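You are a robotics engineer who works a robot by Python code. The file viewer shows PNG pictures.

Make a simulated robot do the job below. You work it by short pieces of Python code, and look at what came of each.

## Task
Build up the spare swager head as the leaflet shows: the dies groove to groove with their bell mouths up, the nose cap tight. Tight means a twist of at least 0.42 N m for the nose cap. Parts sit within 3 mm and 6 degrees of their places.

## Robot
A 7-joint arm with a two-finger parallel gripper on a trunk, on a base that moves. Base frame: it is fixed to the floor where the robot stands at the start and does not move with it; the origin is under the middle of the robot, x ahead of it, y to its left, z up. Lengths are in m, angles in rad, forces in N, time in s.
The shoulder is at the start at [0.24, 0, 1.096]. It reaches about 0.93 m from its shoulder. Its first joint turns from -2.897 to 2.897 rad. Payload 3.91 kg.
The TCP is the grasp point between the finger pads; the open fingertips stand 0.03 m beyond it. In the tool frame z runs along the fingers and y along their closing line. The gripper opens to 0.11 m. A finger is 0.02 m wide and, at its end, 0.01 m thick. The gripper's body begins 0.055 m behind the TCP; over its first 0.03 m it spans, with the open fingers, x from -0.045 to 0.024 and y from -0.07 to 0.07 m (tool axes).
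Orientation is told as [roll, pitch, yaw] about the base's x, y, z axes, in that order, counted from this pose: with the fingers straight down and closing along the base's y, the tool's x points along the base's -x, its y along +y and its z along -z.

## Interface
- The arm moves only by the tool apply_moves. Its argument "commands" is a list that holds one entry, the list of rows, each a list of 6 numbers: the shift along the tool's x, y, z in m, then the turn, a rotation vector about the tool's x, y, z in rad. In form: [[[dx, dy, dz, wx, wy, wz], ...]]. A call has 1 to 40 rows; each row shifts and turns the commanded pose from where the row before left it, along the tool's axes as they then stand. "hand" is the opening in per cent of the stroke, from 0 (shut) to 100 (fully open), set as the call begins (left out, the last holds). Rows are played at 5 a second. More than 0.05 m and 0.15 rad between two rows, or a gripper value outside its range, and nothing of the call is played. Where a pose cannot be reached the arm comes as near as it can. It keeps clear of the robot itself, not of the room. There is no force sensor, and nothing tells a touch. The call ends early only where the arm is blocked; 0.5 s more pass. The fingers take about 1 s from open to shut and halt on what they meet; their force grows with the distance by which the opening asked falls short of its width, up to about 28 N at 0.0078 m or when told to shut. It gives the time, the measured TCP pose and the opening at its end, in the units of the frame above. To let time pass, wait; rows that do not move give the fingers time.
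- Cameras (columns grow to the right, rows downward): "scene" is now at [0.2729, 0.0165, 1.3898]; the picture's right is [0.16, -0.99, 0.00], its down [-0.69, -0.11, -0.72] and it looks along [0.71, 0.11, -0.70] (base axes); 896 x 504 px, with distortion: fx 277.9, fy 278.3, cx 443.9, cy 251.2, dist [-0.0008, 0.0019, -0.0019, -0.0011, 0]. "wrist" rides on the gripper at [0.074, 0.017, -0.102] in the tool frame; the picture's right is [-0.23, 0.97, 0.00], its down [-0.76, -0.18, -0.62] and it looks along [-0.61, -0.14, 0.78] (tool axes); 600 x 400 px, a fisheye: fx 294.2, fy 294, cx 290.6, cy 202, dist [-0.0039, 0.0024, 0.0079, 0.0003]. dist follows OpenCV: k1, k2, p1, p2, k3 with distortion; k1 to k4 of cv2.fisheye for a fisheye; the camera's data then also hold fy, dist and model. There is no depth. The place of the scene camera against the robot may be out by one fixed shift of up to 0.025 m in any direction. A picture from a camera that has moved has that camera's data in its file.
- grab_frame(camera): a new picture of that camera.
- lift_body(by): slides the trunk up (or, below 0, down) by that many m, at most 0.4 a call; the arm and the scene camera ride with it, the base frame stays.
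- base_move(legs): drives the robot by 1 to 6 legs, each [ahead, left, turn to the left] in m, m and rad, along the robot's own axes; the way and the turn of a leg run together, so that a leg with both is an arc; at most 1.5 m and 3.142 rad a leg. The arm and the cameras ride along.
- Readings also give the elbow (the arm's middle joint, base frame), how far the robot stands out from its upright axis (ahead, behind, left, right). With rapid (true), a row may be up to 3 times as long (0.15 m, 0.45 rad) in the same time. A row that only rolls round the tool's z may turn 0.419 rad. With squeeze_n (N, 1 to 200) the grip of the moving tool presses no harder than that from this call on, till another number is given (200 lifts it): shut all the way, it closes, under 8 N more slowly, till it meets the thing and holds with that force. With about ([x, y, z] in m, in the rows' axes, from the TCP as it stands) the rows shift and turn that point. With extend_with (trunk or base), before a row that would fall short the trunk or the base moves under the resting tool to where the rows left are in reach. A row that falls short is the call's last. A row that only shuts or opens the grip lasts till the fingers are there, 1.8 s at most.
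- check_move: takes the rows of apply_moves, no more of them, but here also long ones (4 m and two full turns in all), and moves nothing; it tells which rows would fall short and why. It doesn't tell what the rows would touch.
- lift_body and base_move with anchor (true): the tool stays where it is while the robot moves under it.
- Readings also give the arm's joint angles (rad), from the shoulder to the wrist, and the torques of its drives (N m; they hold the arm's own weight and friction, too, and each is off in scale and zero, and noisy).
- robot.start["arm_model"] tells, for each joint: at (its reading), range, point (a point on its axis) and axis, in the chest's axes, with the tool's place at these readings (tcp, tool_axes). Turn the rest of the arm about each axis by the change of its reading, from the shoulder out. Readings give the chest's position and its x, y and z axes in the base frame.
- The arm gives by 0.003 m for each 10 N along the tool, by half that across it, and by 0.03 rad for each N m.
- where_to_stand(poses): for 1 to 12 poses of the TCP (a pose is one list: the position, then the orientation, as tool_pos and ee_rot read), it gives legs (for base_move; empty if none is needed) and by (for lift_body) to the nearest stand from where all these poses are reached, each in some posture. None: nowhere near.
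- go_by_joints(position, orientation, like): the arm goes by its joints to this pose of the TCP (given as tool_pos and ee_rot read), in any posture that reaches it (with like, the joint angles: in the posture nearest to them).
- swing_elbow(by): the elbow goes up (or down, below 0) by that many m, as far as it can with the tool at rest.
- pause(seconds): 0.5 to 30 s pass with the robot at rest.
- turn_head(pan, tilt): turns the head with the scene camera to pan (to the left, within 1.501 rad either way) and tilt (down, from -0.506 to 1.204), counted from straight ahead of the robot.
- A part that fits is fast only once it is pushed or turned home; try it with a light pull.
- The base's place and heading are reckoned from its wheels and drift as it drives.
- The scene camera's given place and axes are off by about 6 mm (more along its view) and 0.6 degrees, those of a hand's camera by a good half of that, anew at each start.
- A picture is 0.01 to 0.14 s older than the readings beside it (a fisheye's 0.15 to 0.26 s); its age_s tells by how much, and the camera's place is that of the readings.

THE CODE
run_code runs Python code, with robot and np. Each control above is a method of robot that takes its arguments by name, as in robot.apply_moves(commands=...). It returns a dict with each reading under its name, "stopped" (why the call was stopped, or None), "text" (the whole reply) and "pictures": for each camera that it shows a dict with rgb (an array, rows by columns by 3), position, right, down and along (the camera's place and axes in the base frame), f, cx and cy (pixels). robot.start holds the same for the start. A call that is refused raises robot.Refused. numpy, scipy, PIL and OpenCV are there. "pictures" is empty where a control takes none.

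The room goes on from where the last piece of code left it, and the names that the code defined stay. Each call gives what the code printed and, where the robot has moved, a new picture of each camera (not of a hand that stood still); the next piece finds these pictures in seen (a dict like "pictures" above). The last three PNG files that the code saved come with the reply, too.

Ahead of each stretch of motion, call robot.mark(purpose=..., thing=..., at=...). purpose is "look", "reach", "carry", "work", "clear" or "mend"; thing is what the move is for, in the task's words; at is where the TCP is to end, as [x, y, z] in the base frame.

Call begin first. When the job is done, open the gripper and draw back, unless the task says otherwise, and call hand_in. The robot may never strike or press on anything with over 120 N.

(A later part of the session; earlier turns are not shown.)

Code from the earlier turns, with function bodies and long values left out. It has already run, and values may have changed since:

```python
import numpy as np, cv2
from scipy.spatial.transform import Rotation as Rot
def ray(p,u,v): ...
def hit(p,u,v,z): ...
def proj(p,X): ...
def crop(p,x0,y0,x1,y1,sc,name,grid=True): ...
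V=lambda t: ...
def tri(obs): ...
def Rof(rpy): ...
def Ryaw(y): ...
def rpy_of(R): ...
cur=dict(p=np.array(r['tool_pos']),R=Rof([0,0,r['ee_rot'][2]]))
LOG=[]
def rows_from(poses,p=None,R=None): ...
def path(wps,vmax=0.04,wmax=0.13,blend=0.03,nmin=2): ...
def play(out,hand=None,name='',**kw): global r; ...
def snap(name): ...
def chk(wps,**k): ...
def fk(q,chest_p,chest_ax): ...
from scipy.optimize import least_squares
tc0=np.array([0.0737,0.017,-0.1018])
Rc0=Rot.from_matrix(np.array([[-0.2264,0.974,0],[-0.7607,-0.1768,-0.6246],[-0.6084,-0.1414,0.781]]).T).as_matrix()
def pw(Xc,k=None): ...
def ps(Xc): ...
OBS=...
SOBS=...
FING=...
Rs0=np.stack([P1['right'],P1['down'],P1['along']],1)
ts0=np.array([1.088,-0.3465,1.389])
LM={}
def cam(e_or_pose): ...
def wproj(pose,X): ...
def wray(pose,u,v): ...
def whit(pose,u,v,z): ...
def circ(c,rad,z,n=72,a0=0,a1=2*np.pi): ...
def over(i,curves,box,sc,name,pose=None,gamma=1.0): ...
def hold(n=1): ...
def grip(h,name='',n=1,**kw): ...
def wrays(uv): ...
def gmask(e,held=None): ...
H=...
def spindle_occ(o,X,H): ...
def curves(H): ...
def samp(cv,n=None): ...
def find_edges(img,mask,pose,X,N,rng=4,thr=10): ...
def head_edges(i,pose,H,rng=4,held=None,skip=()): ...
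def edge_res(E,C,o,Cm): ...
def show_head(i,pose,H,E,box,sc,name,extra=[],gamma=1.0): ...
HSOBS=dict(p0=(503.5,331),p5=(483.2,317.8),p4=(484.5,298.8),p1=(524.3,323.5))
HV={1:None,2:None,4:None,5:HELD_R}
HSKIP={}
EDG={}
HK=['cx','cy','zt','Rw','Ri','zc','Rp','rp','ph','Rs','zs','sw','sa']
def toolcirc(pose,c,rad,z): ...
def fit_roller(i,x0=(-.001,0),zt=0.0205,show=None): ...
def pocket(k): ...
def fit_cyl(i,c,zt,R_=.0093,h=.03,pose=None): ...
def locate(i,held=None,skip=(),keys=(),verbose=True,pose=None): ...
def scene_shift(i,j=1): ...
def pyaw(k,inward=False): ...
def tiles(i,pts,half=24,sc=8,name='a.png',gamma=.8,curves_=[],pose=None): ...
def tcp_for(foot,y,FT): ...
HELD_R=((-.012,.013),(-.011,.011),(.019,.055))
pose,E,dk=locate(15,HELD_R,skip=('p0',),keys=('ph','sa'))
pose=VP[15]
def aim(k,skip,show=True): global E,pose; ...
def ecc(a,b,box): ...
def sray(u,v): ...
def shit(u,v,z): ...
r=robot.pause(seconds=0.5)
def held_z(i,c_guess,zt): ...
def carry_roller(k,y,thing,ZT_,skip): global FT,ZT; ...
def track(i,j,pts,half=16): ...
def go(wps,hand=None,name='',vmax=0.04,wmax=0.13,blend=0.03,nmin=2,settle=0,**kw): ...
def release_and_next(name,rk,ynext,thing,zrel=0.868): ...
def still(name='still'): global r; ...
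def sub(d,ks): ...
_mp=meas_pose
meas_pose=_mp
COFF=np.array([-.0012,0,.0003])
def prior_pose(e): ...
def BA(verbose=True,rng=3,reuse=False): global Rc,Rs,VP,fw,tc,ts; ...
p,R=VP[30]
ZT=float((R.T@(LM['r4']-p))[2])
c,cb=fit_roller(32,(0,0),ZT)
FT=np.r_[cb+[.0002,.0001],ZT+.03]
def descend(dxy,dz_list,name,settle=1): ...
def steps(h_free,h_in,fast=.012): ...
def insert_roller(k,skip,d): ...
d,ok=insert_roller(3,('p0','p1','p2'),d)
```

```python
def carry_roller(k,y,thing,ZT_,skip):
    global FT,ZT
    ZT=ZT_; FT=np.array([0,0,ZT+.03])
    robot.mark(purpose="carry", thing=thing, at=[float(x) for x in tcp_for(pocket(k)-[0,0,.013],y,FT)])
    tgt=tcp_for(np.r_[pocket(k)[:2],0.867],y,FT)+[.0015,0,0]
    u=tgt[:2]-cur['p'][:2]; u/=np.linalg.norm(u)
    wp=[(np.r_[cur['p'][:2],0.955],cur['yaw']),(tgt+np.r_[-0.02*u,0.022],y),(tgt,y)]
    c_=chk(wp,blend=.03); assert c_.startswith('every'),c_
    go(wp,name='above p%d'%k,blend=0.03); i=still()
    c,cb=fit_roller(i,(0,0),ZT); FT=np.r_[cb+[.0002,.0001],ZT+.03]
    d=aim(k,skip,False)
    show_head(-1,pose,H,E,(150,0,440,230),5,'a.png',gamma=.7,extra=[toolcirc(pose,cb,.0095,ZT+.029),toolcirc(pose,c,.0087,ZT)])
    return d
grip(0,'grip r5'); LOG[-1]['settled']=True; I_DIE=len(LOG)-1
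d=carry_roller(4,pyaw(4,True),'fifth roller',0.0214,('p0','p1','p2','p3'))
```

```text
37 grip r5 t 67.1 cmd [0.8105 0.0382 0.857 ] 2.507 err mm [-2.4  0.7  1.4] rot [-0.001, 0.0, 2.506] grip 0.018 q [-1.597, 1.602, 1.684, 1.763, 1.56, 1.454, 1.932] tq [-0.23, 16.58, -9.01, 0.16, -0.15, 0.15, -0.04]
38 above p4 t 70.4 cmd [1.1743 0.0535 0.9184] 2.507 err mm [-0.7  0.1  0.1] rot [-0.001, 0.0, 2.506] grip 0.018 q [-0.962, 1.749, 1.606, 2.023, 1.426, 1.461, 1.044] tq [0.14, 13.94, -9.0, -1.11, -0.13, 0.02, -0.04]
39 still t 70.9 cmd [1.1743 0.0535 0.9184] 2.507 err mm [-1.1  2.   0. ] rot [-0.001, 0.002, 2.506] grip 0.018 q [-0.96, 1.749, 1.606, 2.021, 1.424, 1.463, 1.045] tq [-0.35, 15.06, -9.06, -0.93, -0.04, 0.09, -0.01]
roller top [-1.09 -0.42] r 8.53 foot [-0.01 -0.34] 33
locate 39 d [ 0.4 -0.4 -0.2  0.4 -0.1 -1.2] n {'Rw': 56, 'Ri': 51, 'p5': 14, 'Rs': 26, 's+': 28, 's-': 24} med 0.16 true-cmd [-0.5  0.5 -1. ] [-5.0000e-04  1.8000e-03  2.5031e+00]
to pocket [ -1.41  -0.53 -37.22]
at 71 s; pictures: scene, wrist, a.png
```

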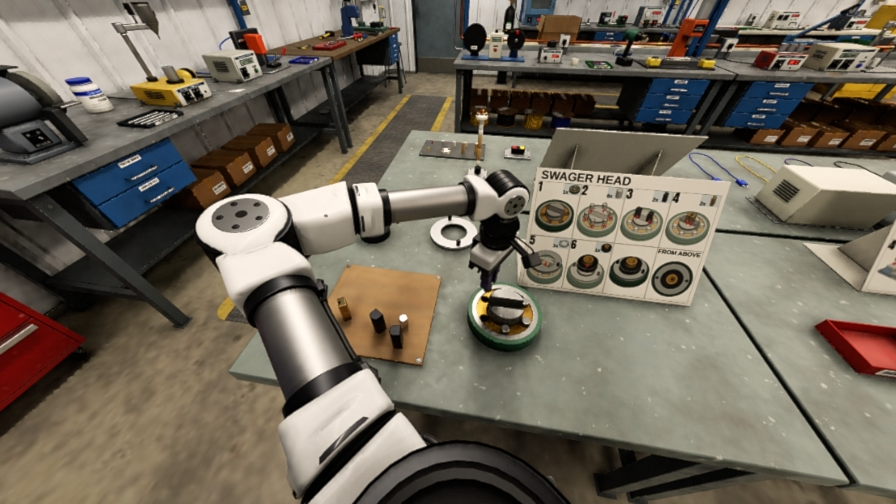

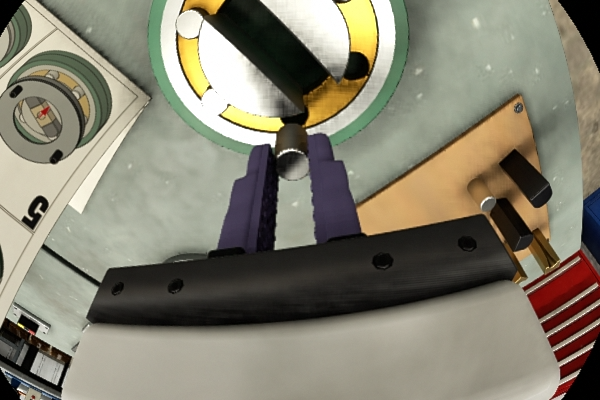

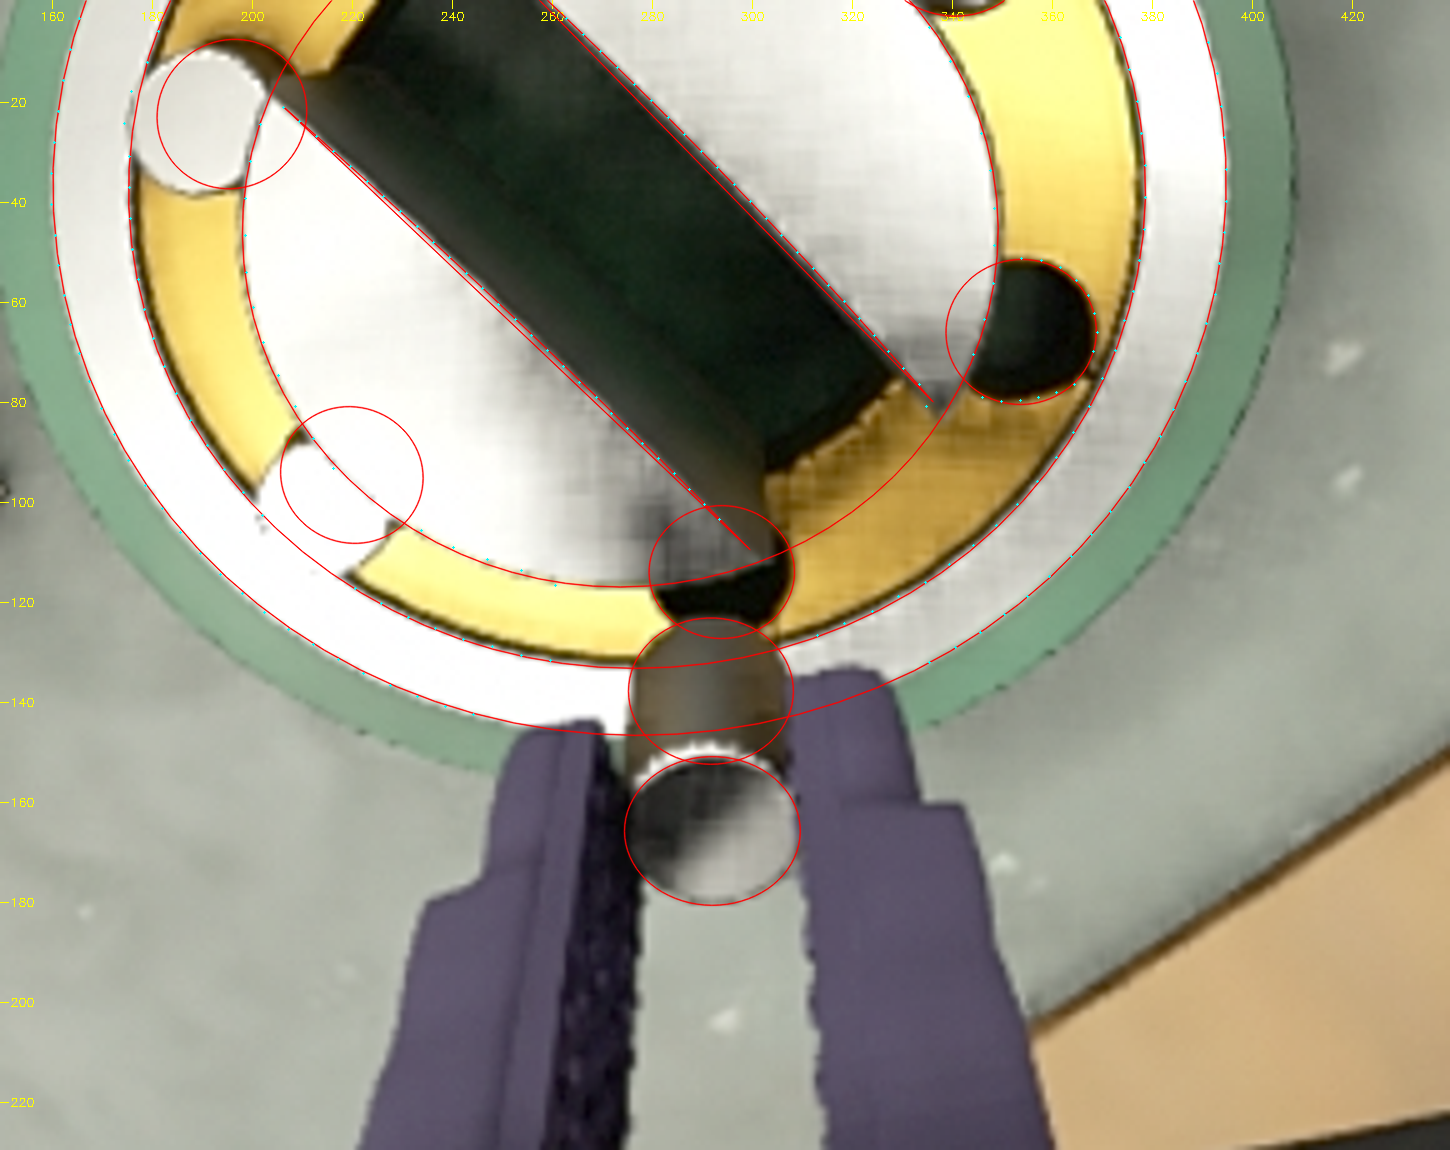

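```python
d[:2]=[-.0011,-.00045]; d[2]-=.001
d,ok=insert_roller(4,('p0','p1','p2','p3'),d); print(ok)
```

```text
40 enter p4 t 73.0 cmd [1.1732 0.0531 0.8747] 2.507 err mm [-1.3 -0.7  2. ] rot [-0.002, 0.003, 2.504] grip 0.018 q [-0.956, 1.698, 1.688, 2.026, 1.504, 1.407, 1.037] tq [-1.33, 14.42, -8.31, -0.22, 0.17, 0.52, -0.1]
locate 40 d [ 0.6  1.2 -0.  -0.8  0.6 -3.5] n {'Rw': 48, 'Ri': 43, 'p5': 13, 'Rs': 24, 's+': 21, 's-': 23} med 0.24 true-cmd [-0.9  0.7  1.2] [-8.0000e-04  4.2000e-03  2.5001e+00]
to pocket [-0.04 -0.24  4.32]
True
at 73 s; pictures: scene, wrist, a.png
```

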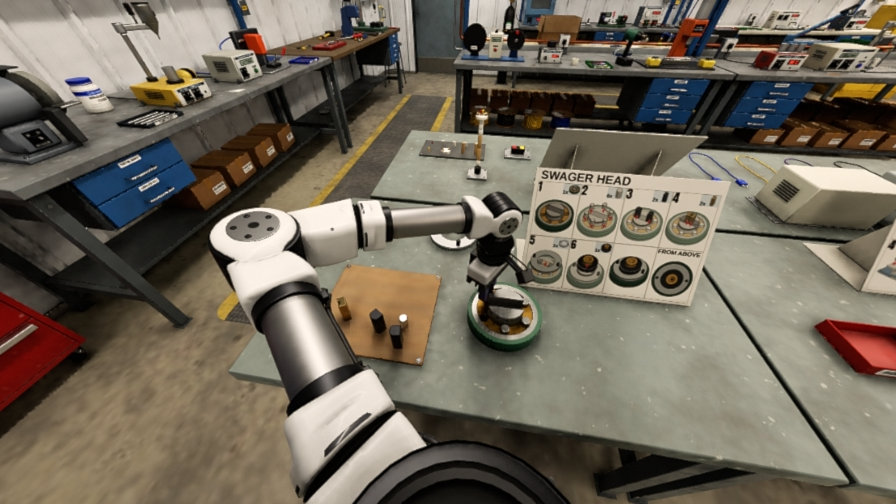

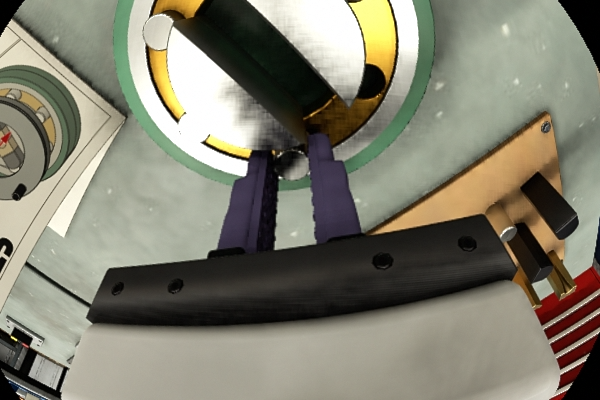

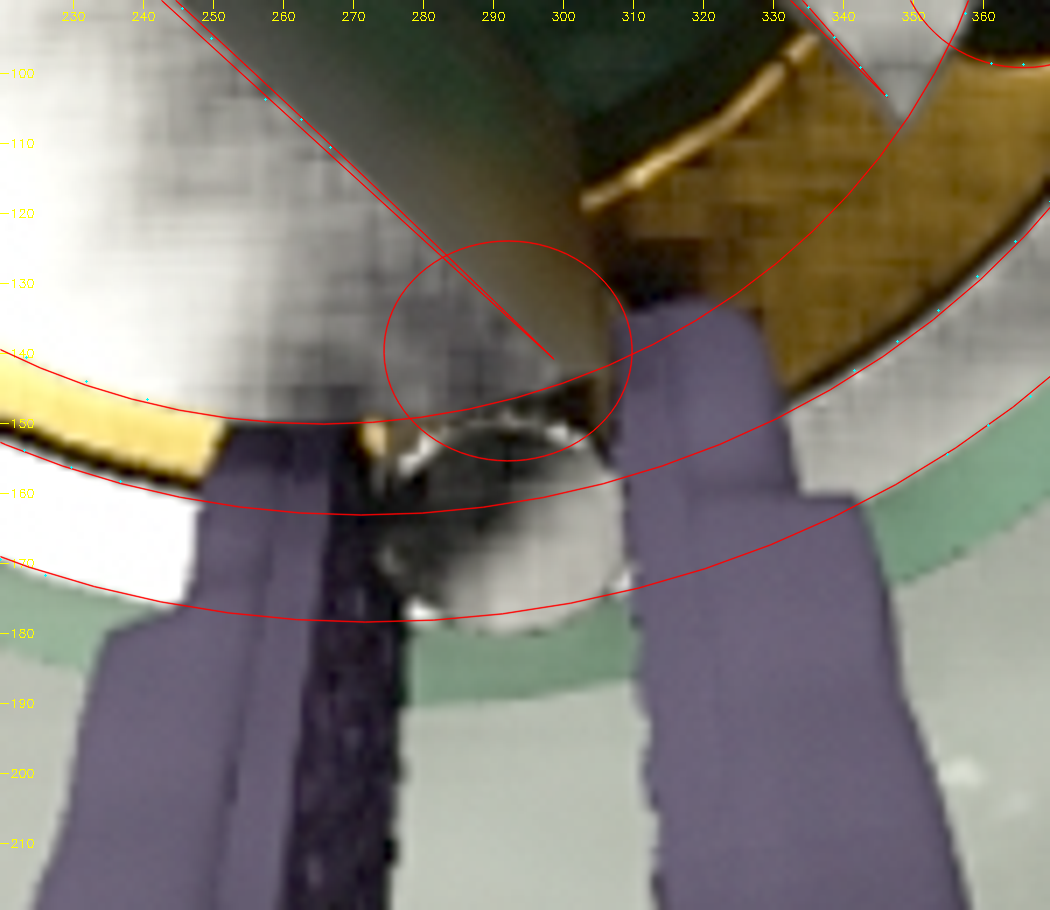

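```python
over(21,[],(450,30,600,190),8,'a.png',gamma=.55)
over(39,[],(470,130,580,280),8,'b.png',gamma=.55)
over(0,[],(235,130,330,200),12,'c.png',gamma=.6)
```

```text
at 73 s; pictures: a.png, b.png, c.png
```

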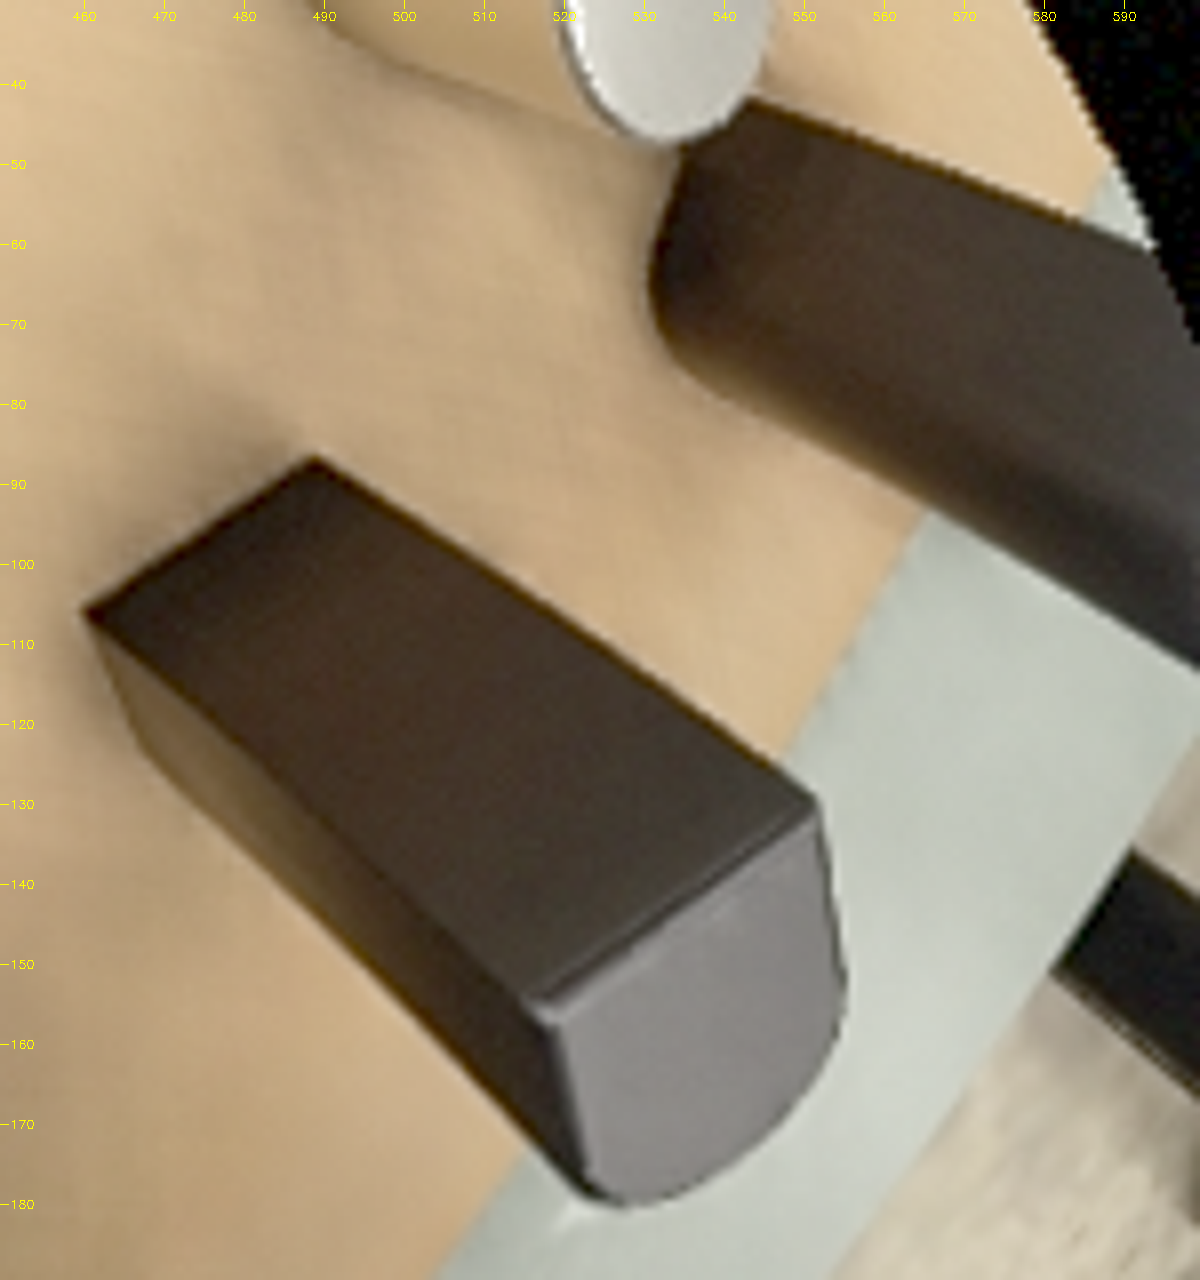

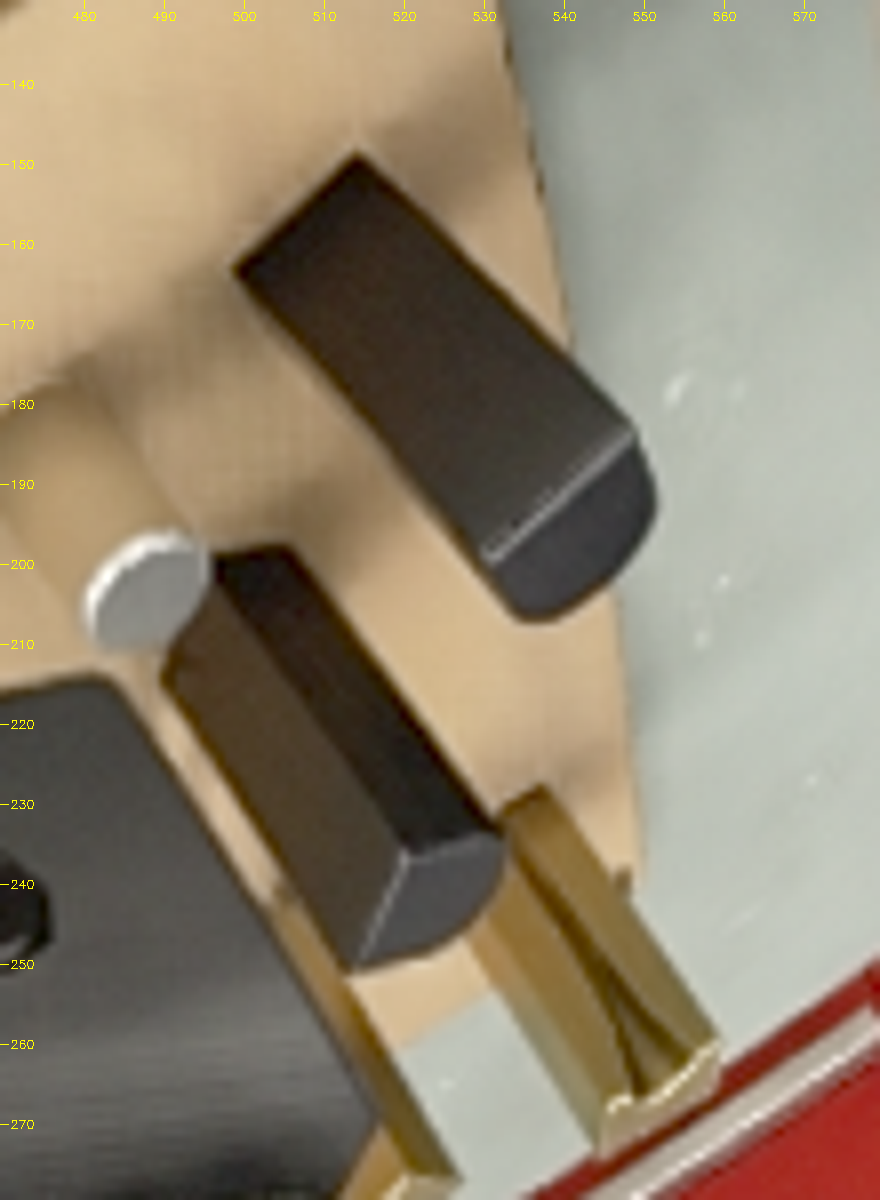

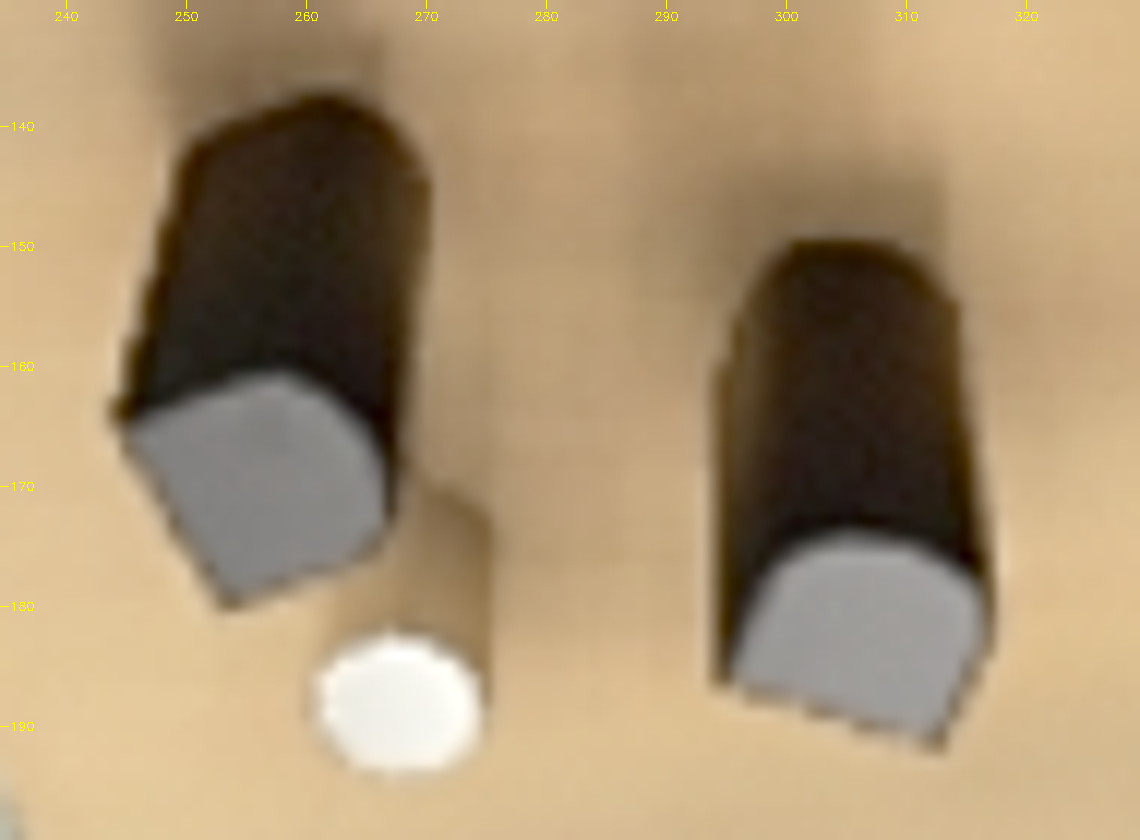

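```python
over(37,[],(235,0,480,125),6,'a.png',gamma=.8)
over(14,[],(480,20,600,135),9,'b.png',gamma=.6)
over(39,[],(0,40,110,190),8,'c.png',gamma=1)
```

```text
at 73 s; pictures: a.png, b.png, c.png
```

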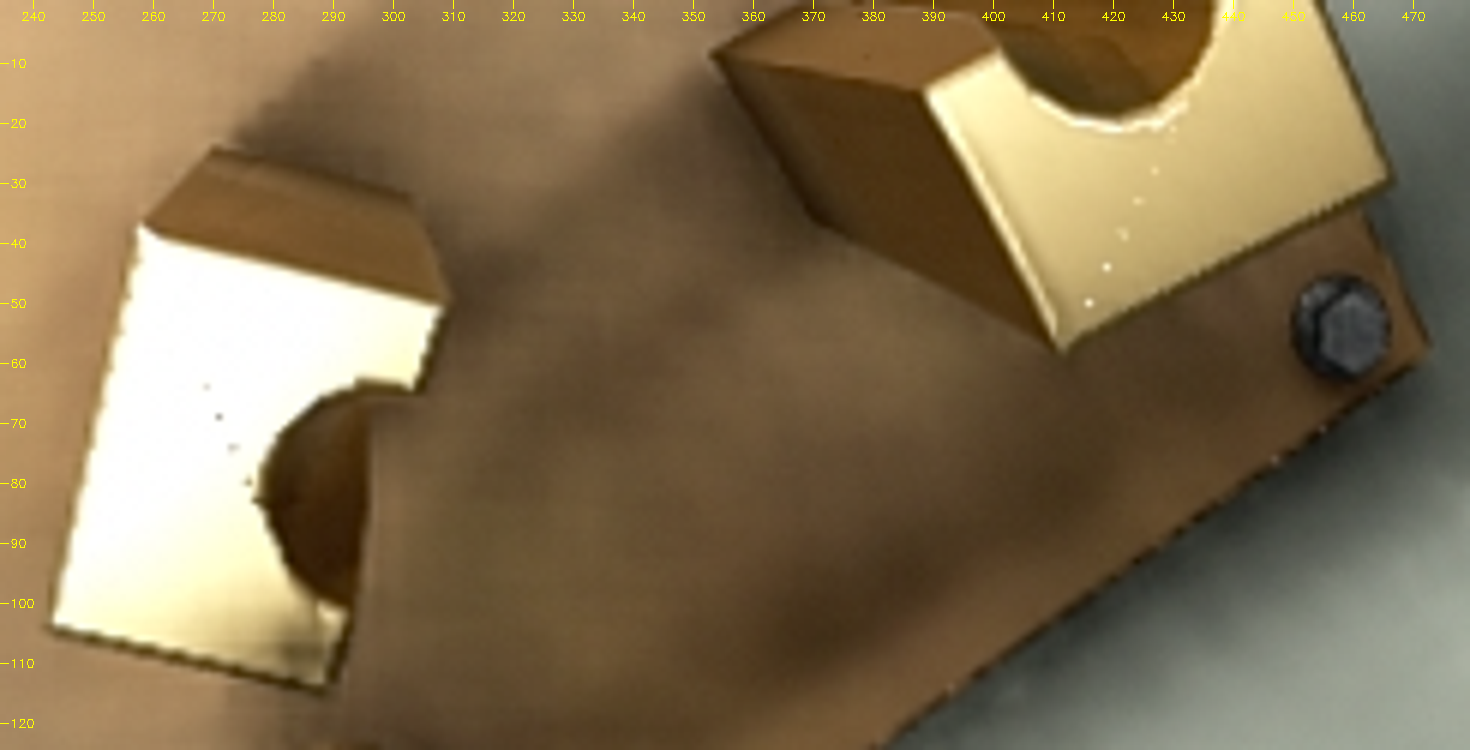

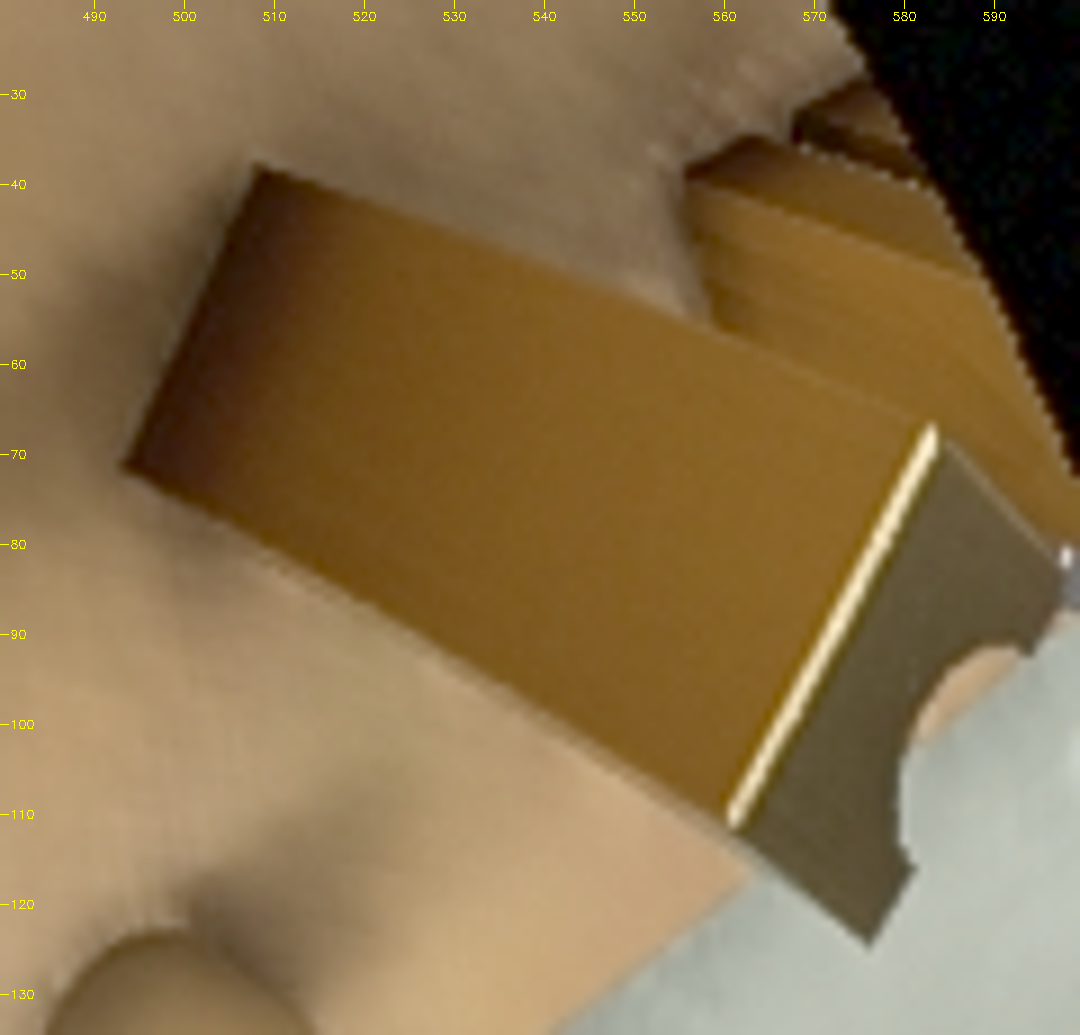

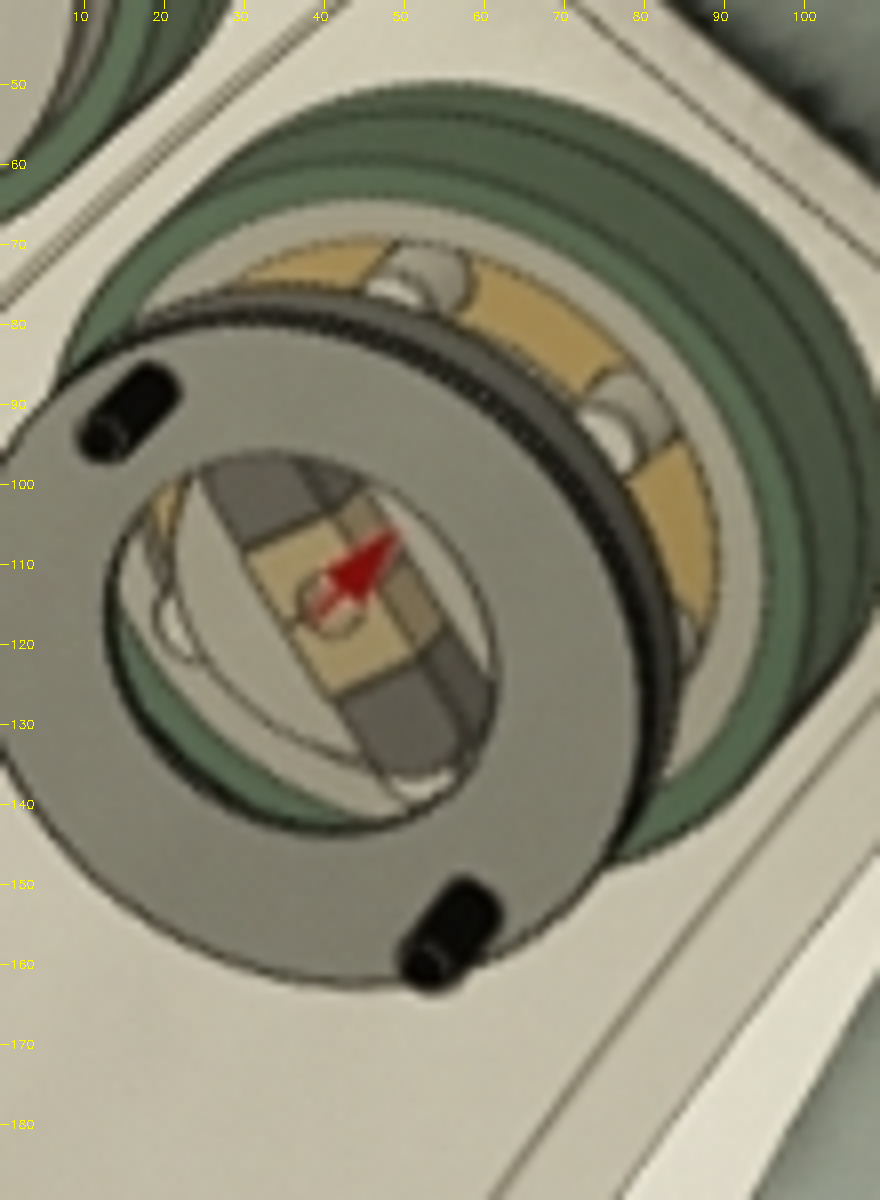

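```python
OBS[0].update(bA=(294.8,186.3),bB=(312.8,191.8),bC=(244.3,165.5),bD=(253.3,180.3),d1bn=(368.8,181.7),d1fn=(379.7,173.2),d1ff=(389.5,184.7),d1bf=(380,192.5),d2ff=(384.3,152))
OBS[21].update(bA=(551.7,130.2),bB=(517,155.7))
OBS[39]=dict(bA=(520.3,236.7),bB=(513.5,250.5),bC=(548.7,183.3),bD=(529.7,199.5),r1=(487.8,203.5),nr=(519,108))
OBS[37]=dict(d1bn=(257.5,37.5),d1fn=(309.3,50.3),d1ff=(289,114.3),d1bf=(242.5,104),d2ff=(388.5,14.8),nl=(458,54.3))
OBS[14].update(d1bn=(583.3,67),d1bf=(560.8,111.5),d1ff=(576,124.5))
HV[39]=HELD_R; HSKIP[39]=('p0','p1','p2','p3'); VP[39]=locate(39,HELD_R,HSKIP[39])[0]
for k in ['bA','bB','bC','bD','d1bn','d1fn','d1ff','d1bf','d2ff']: LM[k]=whit(VP[0],*OBS[0][k],0.87)
BA(False,2); BA(True,2)
def zfoot(pose,uv,xy):
    o,d=wray(pose,*uv); t_=((np.array(xy[:2])-o[:2])@d[:2])/(d[:2]@d[:2]); return (o+t_*d).round(4)
print(zfoot(VP[21],(489,86.3),LM['bA']),zfoot(VP[21],(459.5,106),LM['bB']),zfoot(VP[39],(514,148.3),LM['bC']),zfoot(VP[39],(498.3,163),LM['bD']),zfoot(VP[14],(508,37.5),LM['d1bn']),zfoot(VP[14],(493,71),LM['d1bf']))
for a_,b_ in [('bA','bB'),('bC','bD'),('d1bn','d1bf'),('d1fn','d1ff'),('d1bn','d1fn'),('d1bf','d1ff')]:
    v=LM[b_]-LM[a_]; print(a_,b_,round(np.linalg.norm(v[:2])*1e3,1),round(np.degrees(np.arctan2(v[1],v[0])),1))
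zt_=LM['bA'][2]
print('b2 outline',[whit(VP[21],*uv,zt_)[:2].round(4).tolist() for uv in [(555,153),(552,164),(545,171.5),(537,177.5),(529,180.3),(523,178)]])
print('d2',[whit(VP[37],*uv,LM['d1bn'][2]).round(4).tolist() for uv in [(388.5,14.8),(411.3,58.5),(466.5,29.5)]])
```

```text
locate 39 d [ 0.4 -0.4 -0.2  0.4 -0.1 -1.2] n {'Rw': 56, 'Ri': 51, 'p5': 14, 'Rs': 26, 's+': 28, 's-': 24} med 0.16 true-cmd [-0.5  0.5 -1. ] [-5.0000e-04  1.8000e-03  2.5031e+00]
0 S  rms 0.29{} [-0.4  0.2  0.1 -0.1  0.9 -0. ] true-cmd [-1.2  0.3  0.5]
1    rms 0.25{} edges 341 0.13 [-1.4 -3.6  0.7 -1.3 -0.3 -1.9] true-cmd [-2.4 -2.7  0.2]
2    rms 0.22{} edges 115 0.19 [ 0.6 -0.2  2.3 -0.1 -2.  -0.1] true-cmd [-0.8 -1.   2.7]
4 S  rms 0.08{} [ 0.  -0.4 -0.2  0.  -0.3  0.4] true-cmd [-1.1 -0.7  0.4]
5    rms 0.04{} edges 162 0.16 [-0.5 -0.  -0.5 -0.2 -0.2  0.6] true-cmd [-2.   0.9 -0.5]
6    edges 134 0.14 [ 1.4  0.7  0.7  0.  -0.   0.4] true-cmd [-0.4  1.1  0.7]
11    edges 112 0.13 [-0.1 -0.1  0.2 -0.5 -0.4  0.7] true-cmd [-1.   0.3  1. ]
13    rms 0.36{} [ 1.1 -0.6  2.3 -0.3  0.2  0. ] true-cmd [-1.6 -0.3  4. ]
14 S  rms 0.48{'r4': [-0.4, 1.4]} [ 0.  -0.3  0.3  0.7  0.3  0.4] true-cmd [-1.7 -0.2  1.4]
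15    edges 165 0.18 [-0.7  1.2  0.2 -0.5  1.5 -0.5] true-cmd [-2.4 -0.3  0.3]
16    edges 121 0.14 [-1.3  0.7  2.8 -0.4  1.3 -0.3] true-cmd [-1.3 -0.8  3.9]
21 S  rms 0.09{} [ 0.3  0.6 -0.8  0.2 -0.1  0.1] true-cmd [-1.3  1.1 -1. ]
23 S  rms 0.03{} [0.1 0.1 0.  0.1 0.  0.3] true-cmd [-1.3  0.1  0.3]
24    edges 144 0.20 [-0.2  0.3 -0.7 -0.1  0.2 -0.1] true-cmd [-2.  -1.7  0.8]
29    rms 0.21{} [ 0.2 -1.3  5.2 -0.1 -0.3  0.1] true-cmd [-0.2 -1.5  5.1]
32 S  rms 0.27{} edges 210 0.18 [-0.5 -0.1 -0.1 -0.3 -0.2  0.1] true-cmd [-2.  -0.   0.4]
37 S  rms 0.09{} [ 0.   0.   0.3 -0.3 -0.1  0.6] true-cmd [-1.5  0.1  1.2]
39 S  rms 0.22{} edges 199 0.16 [ 0.4  0.  -0.6  0.2  0.3 -0.4] true-cmd [-0.7  0.5 -0.8]
hand-eye [  0.8  -1.   -0.5   4.5  -5.8 -11.5] sd [0.3 0.2 0.8 0.8 1.1 1.3] fw 0.0097 0.0
{'cx': (1.2151, 0.4), 'cy': (0.0222, 0.4), 'zt': (0.8334, 0.9), 'Rw': (0.0749, 0.1), 'Ri': (0.0641, 0.1), 'zc': (0.829, 0.9), 'Rp': (0.0528, 0.1), 'rp': (0.01, 0.0), 'ph': (-1.6813, 1.6), 'Rs': (0.0402, 0.1), 'zs': (0.8613, 0.9), 'sw': (0.0135, 0.0), 'sa': (-0.1116, 2.2)}
{'bA': [0.9452, -0.0236, 0.8652], 'bB': [0.9272, -0.0102, 0.865], 'bC': [0.9889, -0.0702, 0.8655], 'bD': [0.9875, -0.0472, 0.8647], 'd1bf': [0.8494, 0.0176, 0.8659], 'd1bn': [0.8598, -0.0035, 0.8657], 'd1ff': [0.8348, 0.0104, 0.8657], 'd1fn': [0.8448, -0.0107, 0.8655], 'd2ff': [0.8352, -0.0372, 0.8652], 'fl': [0.8032, 0.1635, 0.8071], 'fr': [1.0527, 0.1365, 0.807], 'nl': [0.7774, -0.0659, 0.807], 'nr': [1.027, -0.0942, 0.807], 'r1': [0.985, -0.0131, 0.8367], 'r2': [0.9728, 0.0979, 0.8367], 'r3': [0.8827, 0.0808, 0.8367], 'r4': [0.8238, 0.1105, 0.8367], 'r5': [0.8094, 0.0381, 0.8367], 'r6': [0.9065, 0.1341, 0.8367]}
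[ 0.9456 -0.0236  0.8078] [ 0.9266 -0.01    0.8061] [ 0.989  -0.0705  0.8063] [ 0.9875 -0.0475  0.8063] [ 0.8599 -0.0035  0.8067] [0.8495 0.0175 0.8066]
bA bB 22.4 143.2
bC bD 23.0 93.7
d1bn d1bf 23.5 116.3
d1fn d1ff 23.4 115.2
d1bn d1fn 16.7 -154.2
d1bf d1ff 16.3 -153.7
b2 outline [[0.9361, -0.0352], [0.9303, -0.0379], [0.9252, -0.036], [0.9206, -0.0327], [0.9177, -0.028], [0.9179, -0.0227]]
d2 [[0.8353, -0.0371, 0.8657], [0.8191, -0.033, 0.8657], [0.8136, -0.0561, 0.8657]]
at 73 s; pictures: none, as the robot has not moved
```

```python
release_and_next('fifth roller','r1',3.95,'sixth roller',0.8685)
```

```text
41 down t 74.0 cmd [1.1732 0.0531 0.8685] 2.507 err mm [-0.7  0.3  1.1] rot [-0.004, 0.003, 2.503] grip 0.018 q [-0.955, 1.689, 1.7, 2.026, 1.518, 1.398, 1.035] tq [-1.78, 14.71, -7.35, -0.89, 0.35, 0.67, -0.03]
42 open t 74.8 cmd [1.1732 0.0531 0.8685] 2.507 err mm [-1.4 -0.2 -0.8] rot [0.001, -0.002, 2.505] grip 0.0328 q [-0.951, 1.691, 1.703, 2.025, 1.52, 1.401, 1.033] tq [0.17, 14.84, -8.41, -0.35, -0.09, 0.05, -0.1]
43 at r1 t 78.5 cmd [ 0.9862 -0.0131  0.857 ] 3.95 err mm [-3.3 -1.   2.4] rot [0.0, 0.003, -2.333] grip 0.0328 q [-1.499, 1.765, 1.763, 2.21, 1.527, 1.299, -0.038] tq [0.48, 13.21, -8.11, -0.26, -0.1, 0.0, -0.09]
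at 79 s; pictures: scene, wrist, a.png
```

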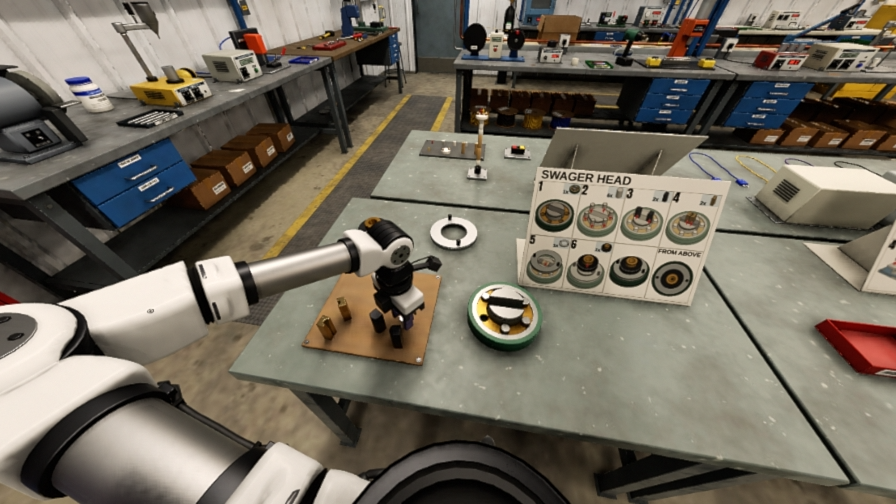

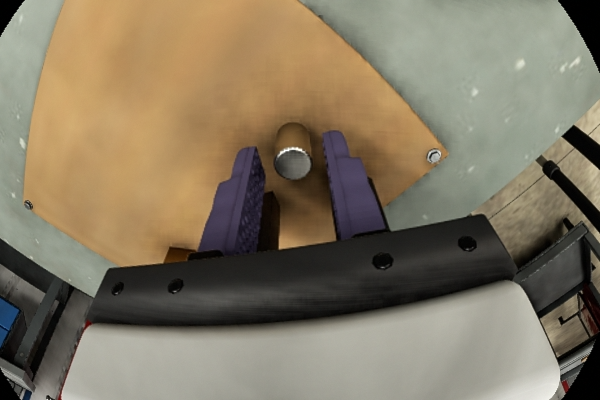

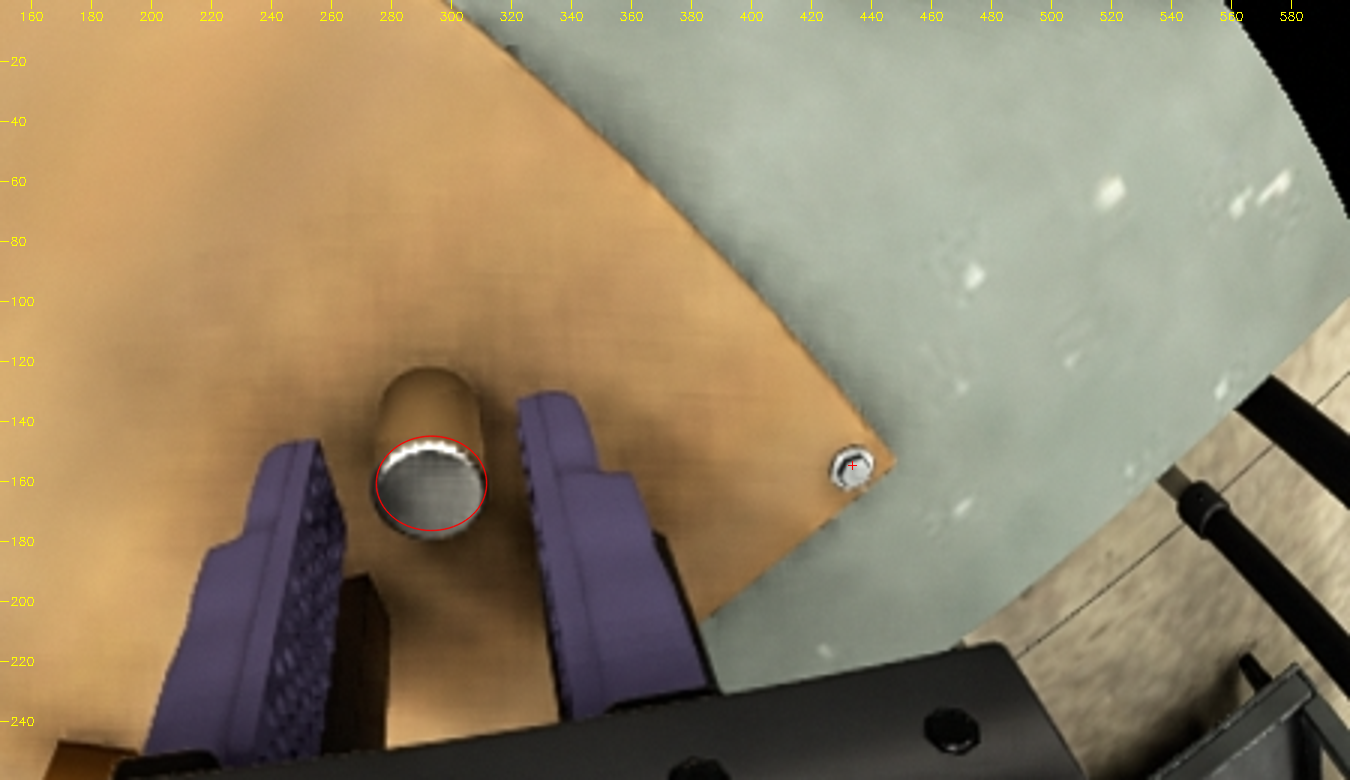

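```python
grip(0,'grip r1'); LOG[-1]['settled']=True
SK5=('p0','p1','p2','p3','p4')
d=carry_roller(5,pyaw(5,True),'sixth roller',0.0212,SK5)
```

```text
44 grip r1 t 79.5 cmd [ 0.9862 -0.0131  0.857 ] 3.95 err mm [-3.1 -0.8  2.5] rot [-0.002, 0.003, -2.333] grip 0.0177 q [-1.497, 1.765, 1.763, 2.21, 1.527, 1.299, -0.038] tq [-0.25, 13.1, -7.91, -0.07, -0.05, -0.03, 0.01]
45 above p5 t 81.7 cmd [1.1683e+00 1.0000e-03 9.1820e-01] 3.555 err mm [-0.7  2.3  0. ] rot [0.006, -0.002, -2.731] grip 0.0177 q [-1.04, 1.84, 1.632, 2.196, 1.379, 1.368, -0.079] tq [-1.17, 12.53, -8.65, -1.19, 0.06, 0.0, -0.03]
46 still t 82.2 cmd [1.1683e+00 1.0000e-03 9.1820e-01] 3.555 err mm [-1.1  2.3  0.5] rot [0.004, -0.001, -2.731] grip 0.0177 q [-1.042, 1.841, 1.63, 2.196, 1.379, 1.368, -0.079] tq [-0.59, 13.5, -8.04, -1.74, -0.03, 0.05, -0.01]
roller top [-0.38 -0.29] r 8.56 foot [ 0.86 -0.03] 31
locate 46 d [ 0.2  0.1 -0.9 -1.   0.5  0.1] n {'Rw': 56, 'Ri': 52, 'Rs': 33, 's+': 24, 's-': 26} med 0.18 true-cmd [-1.4  1.4 -1. ] [ 4.4000e-03 -1.7000e-03 -2.7314e+00]
to pocket [ -1.07  -1.54 -36.97]
at 82 s; pictures: scene, wrist, a.png
```

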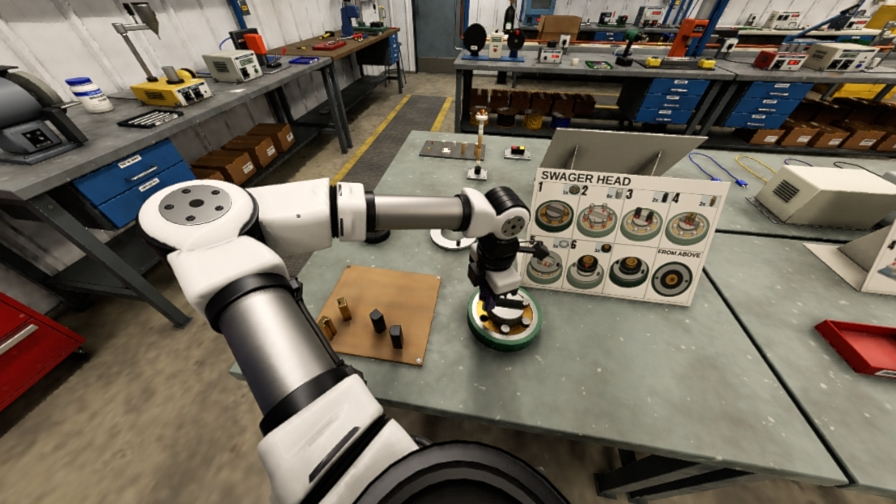

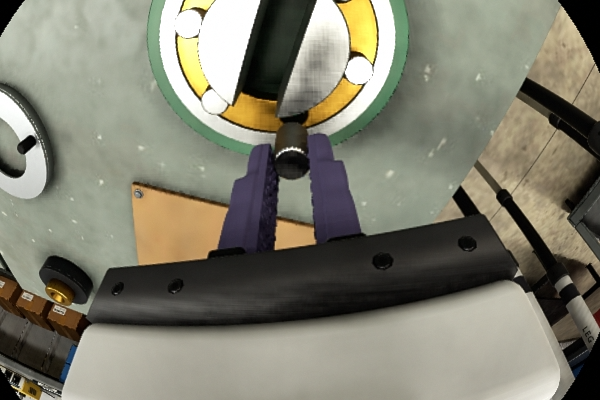

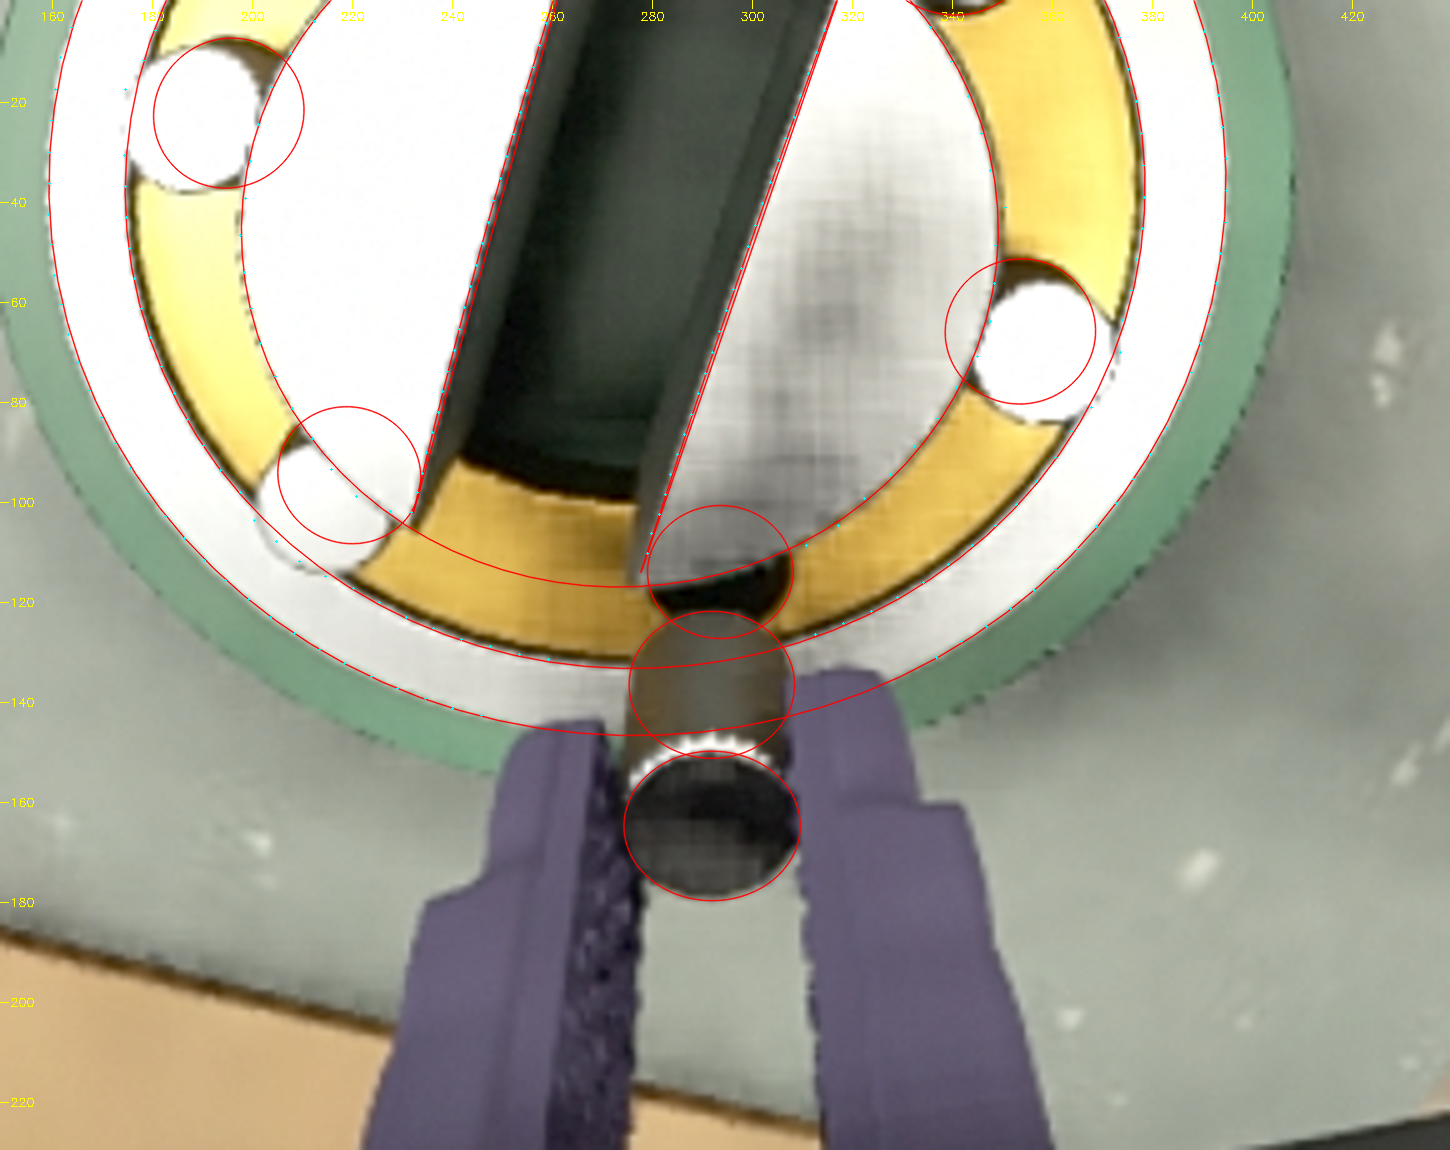

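```python
d[:2]=[-.001,-.0013]; d[2]-=.001
d,ok=insert_roller(5,SK5,d); print(ok)
```

```text
47 enter p5 t 84.3 cmd [ 1.1673e+00 -3.0000e-04  8.7470e-01] 3.555 err mm [-1.1  1.5  1.1] rot [0.004, -0.001, -2.731] grip 0.0177 q [-1.021, 1.792, 1.731, 2.203, 1.478, 1.314, -0.105] tq [0.25, 12.95, -7.75, -0.17, 0.04, -0.02, -0.1]
locate 47 d [0.3 0.5 1.1 0.2 0.4 0.5] n {'Rw': 52, 'Ri': 42, 'Rs': 30, 's+': 24, 's-': 19} med 0.21 true-cmd [-0.9  1.4  1.4] [ 3.900e-03 -1.500e-03 -2.731e+00]
to pocket [-0.62 -0.27  4.11]
True
at 84 s; pictures: scene, wrist, a.png
```

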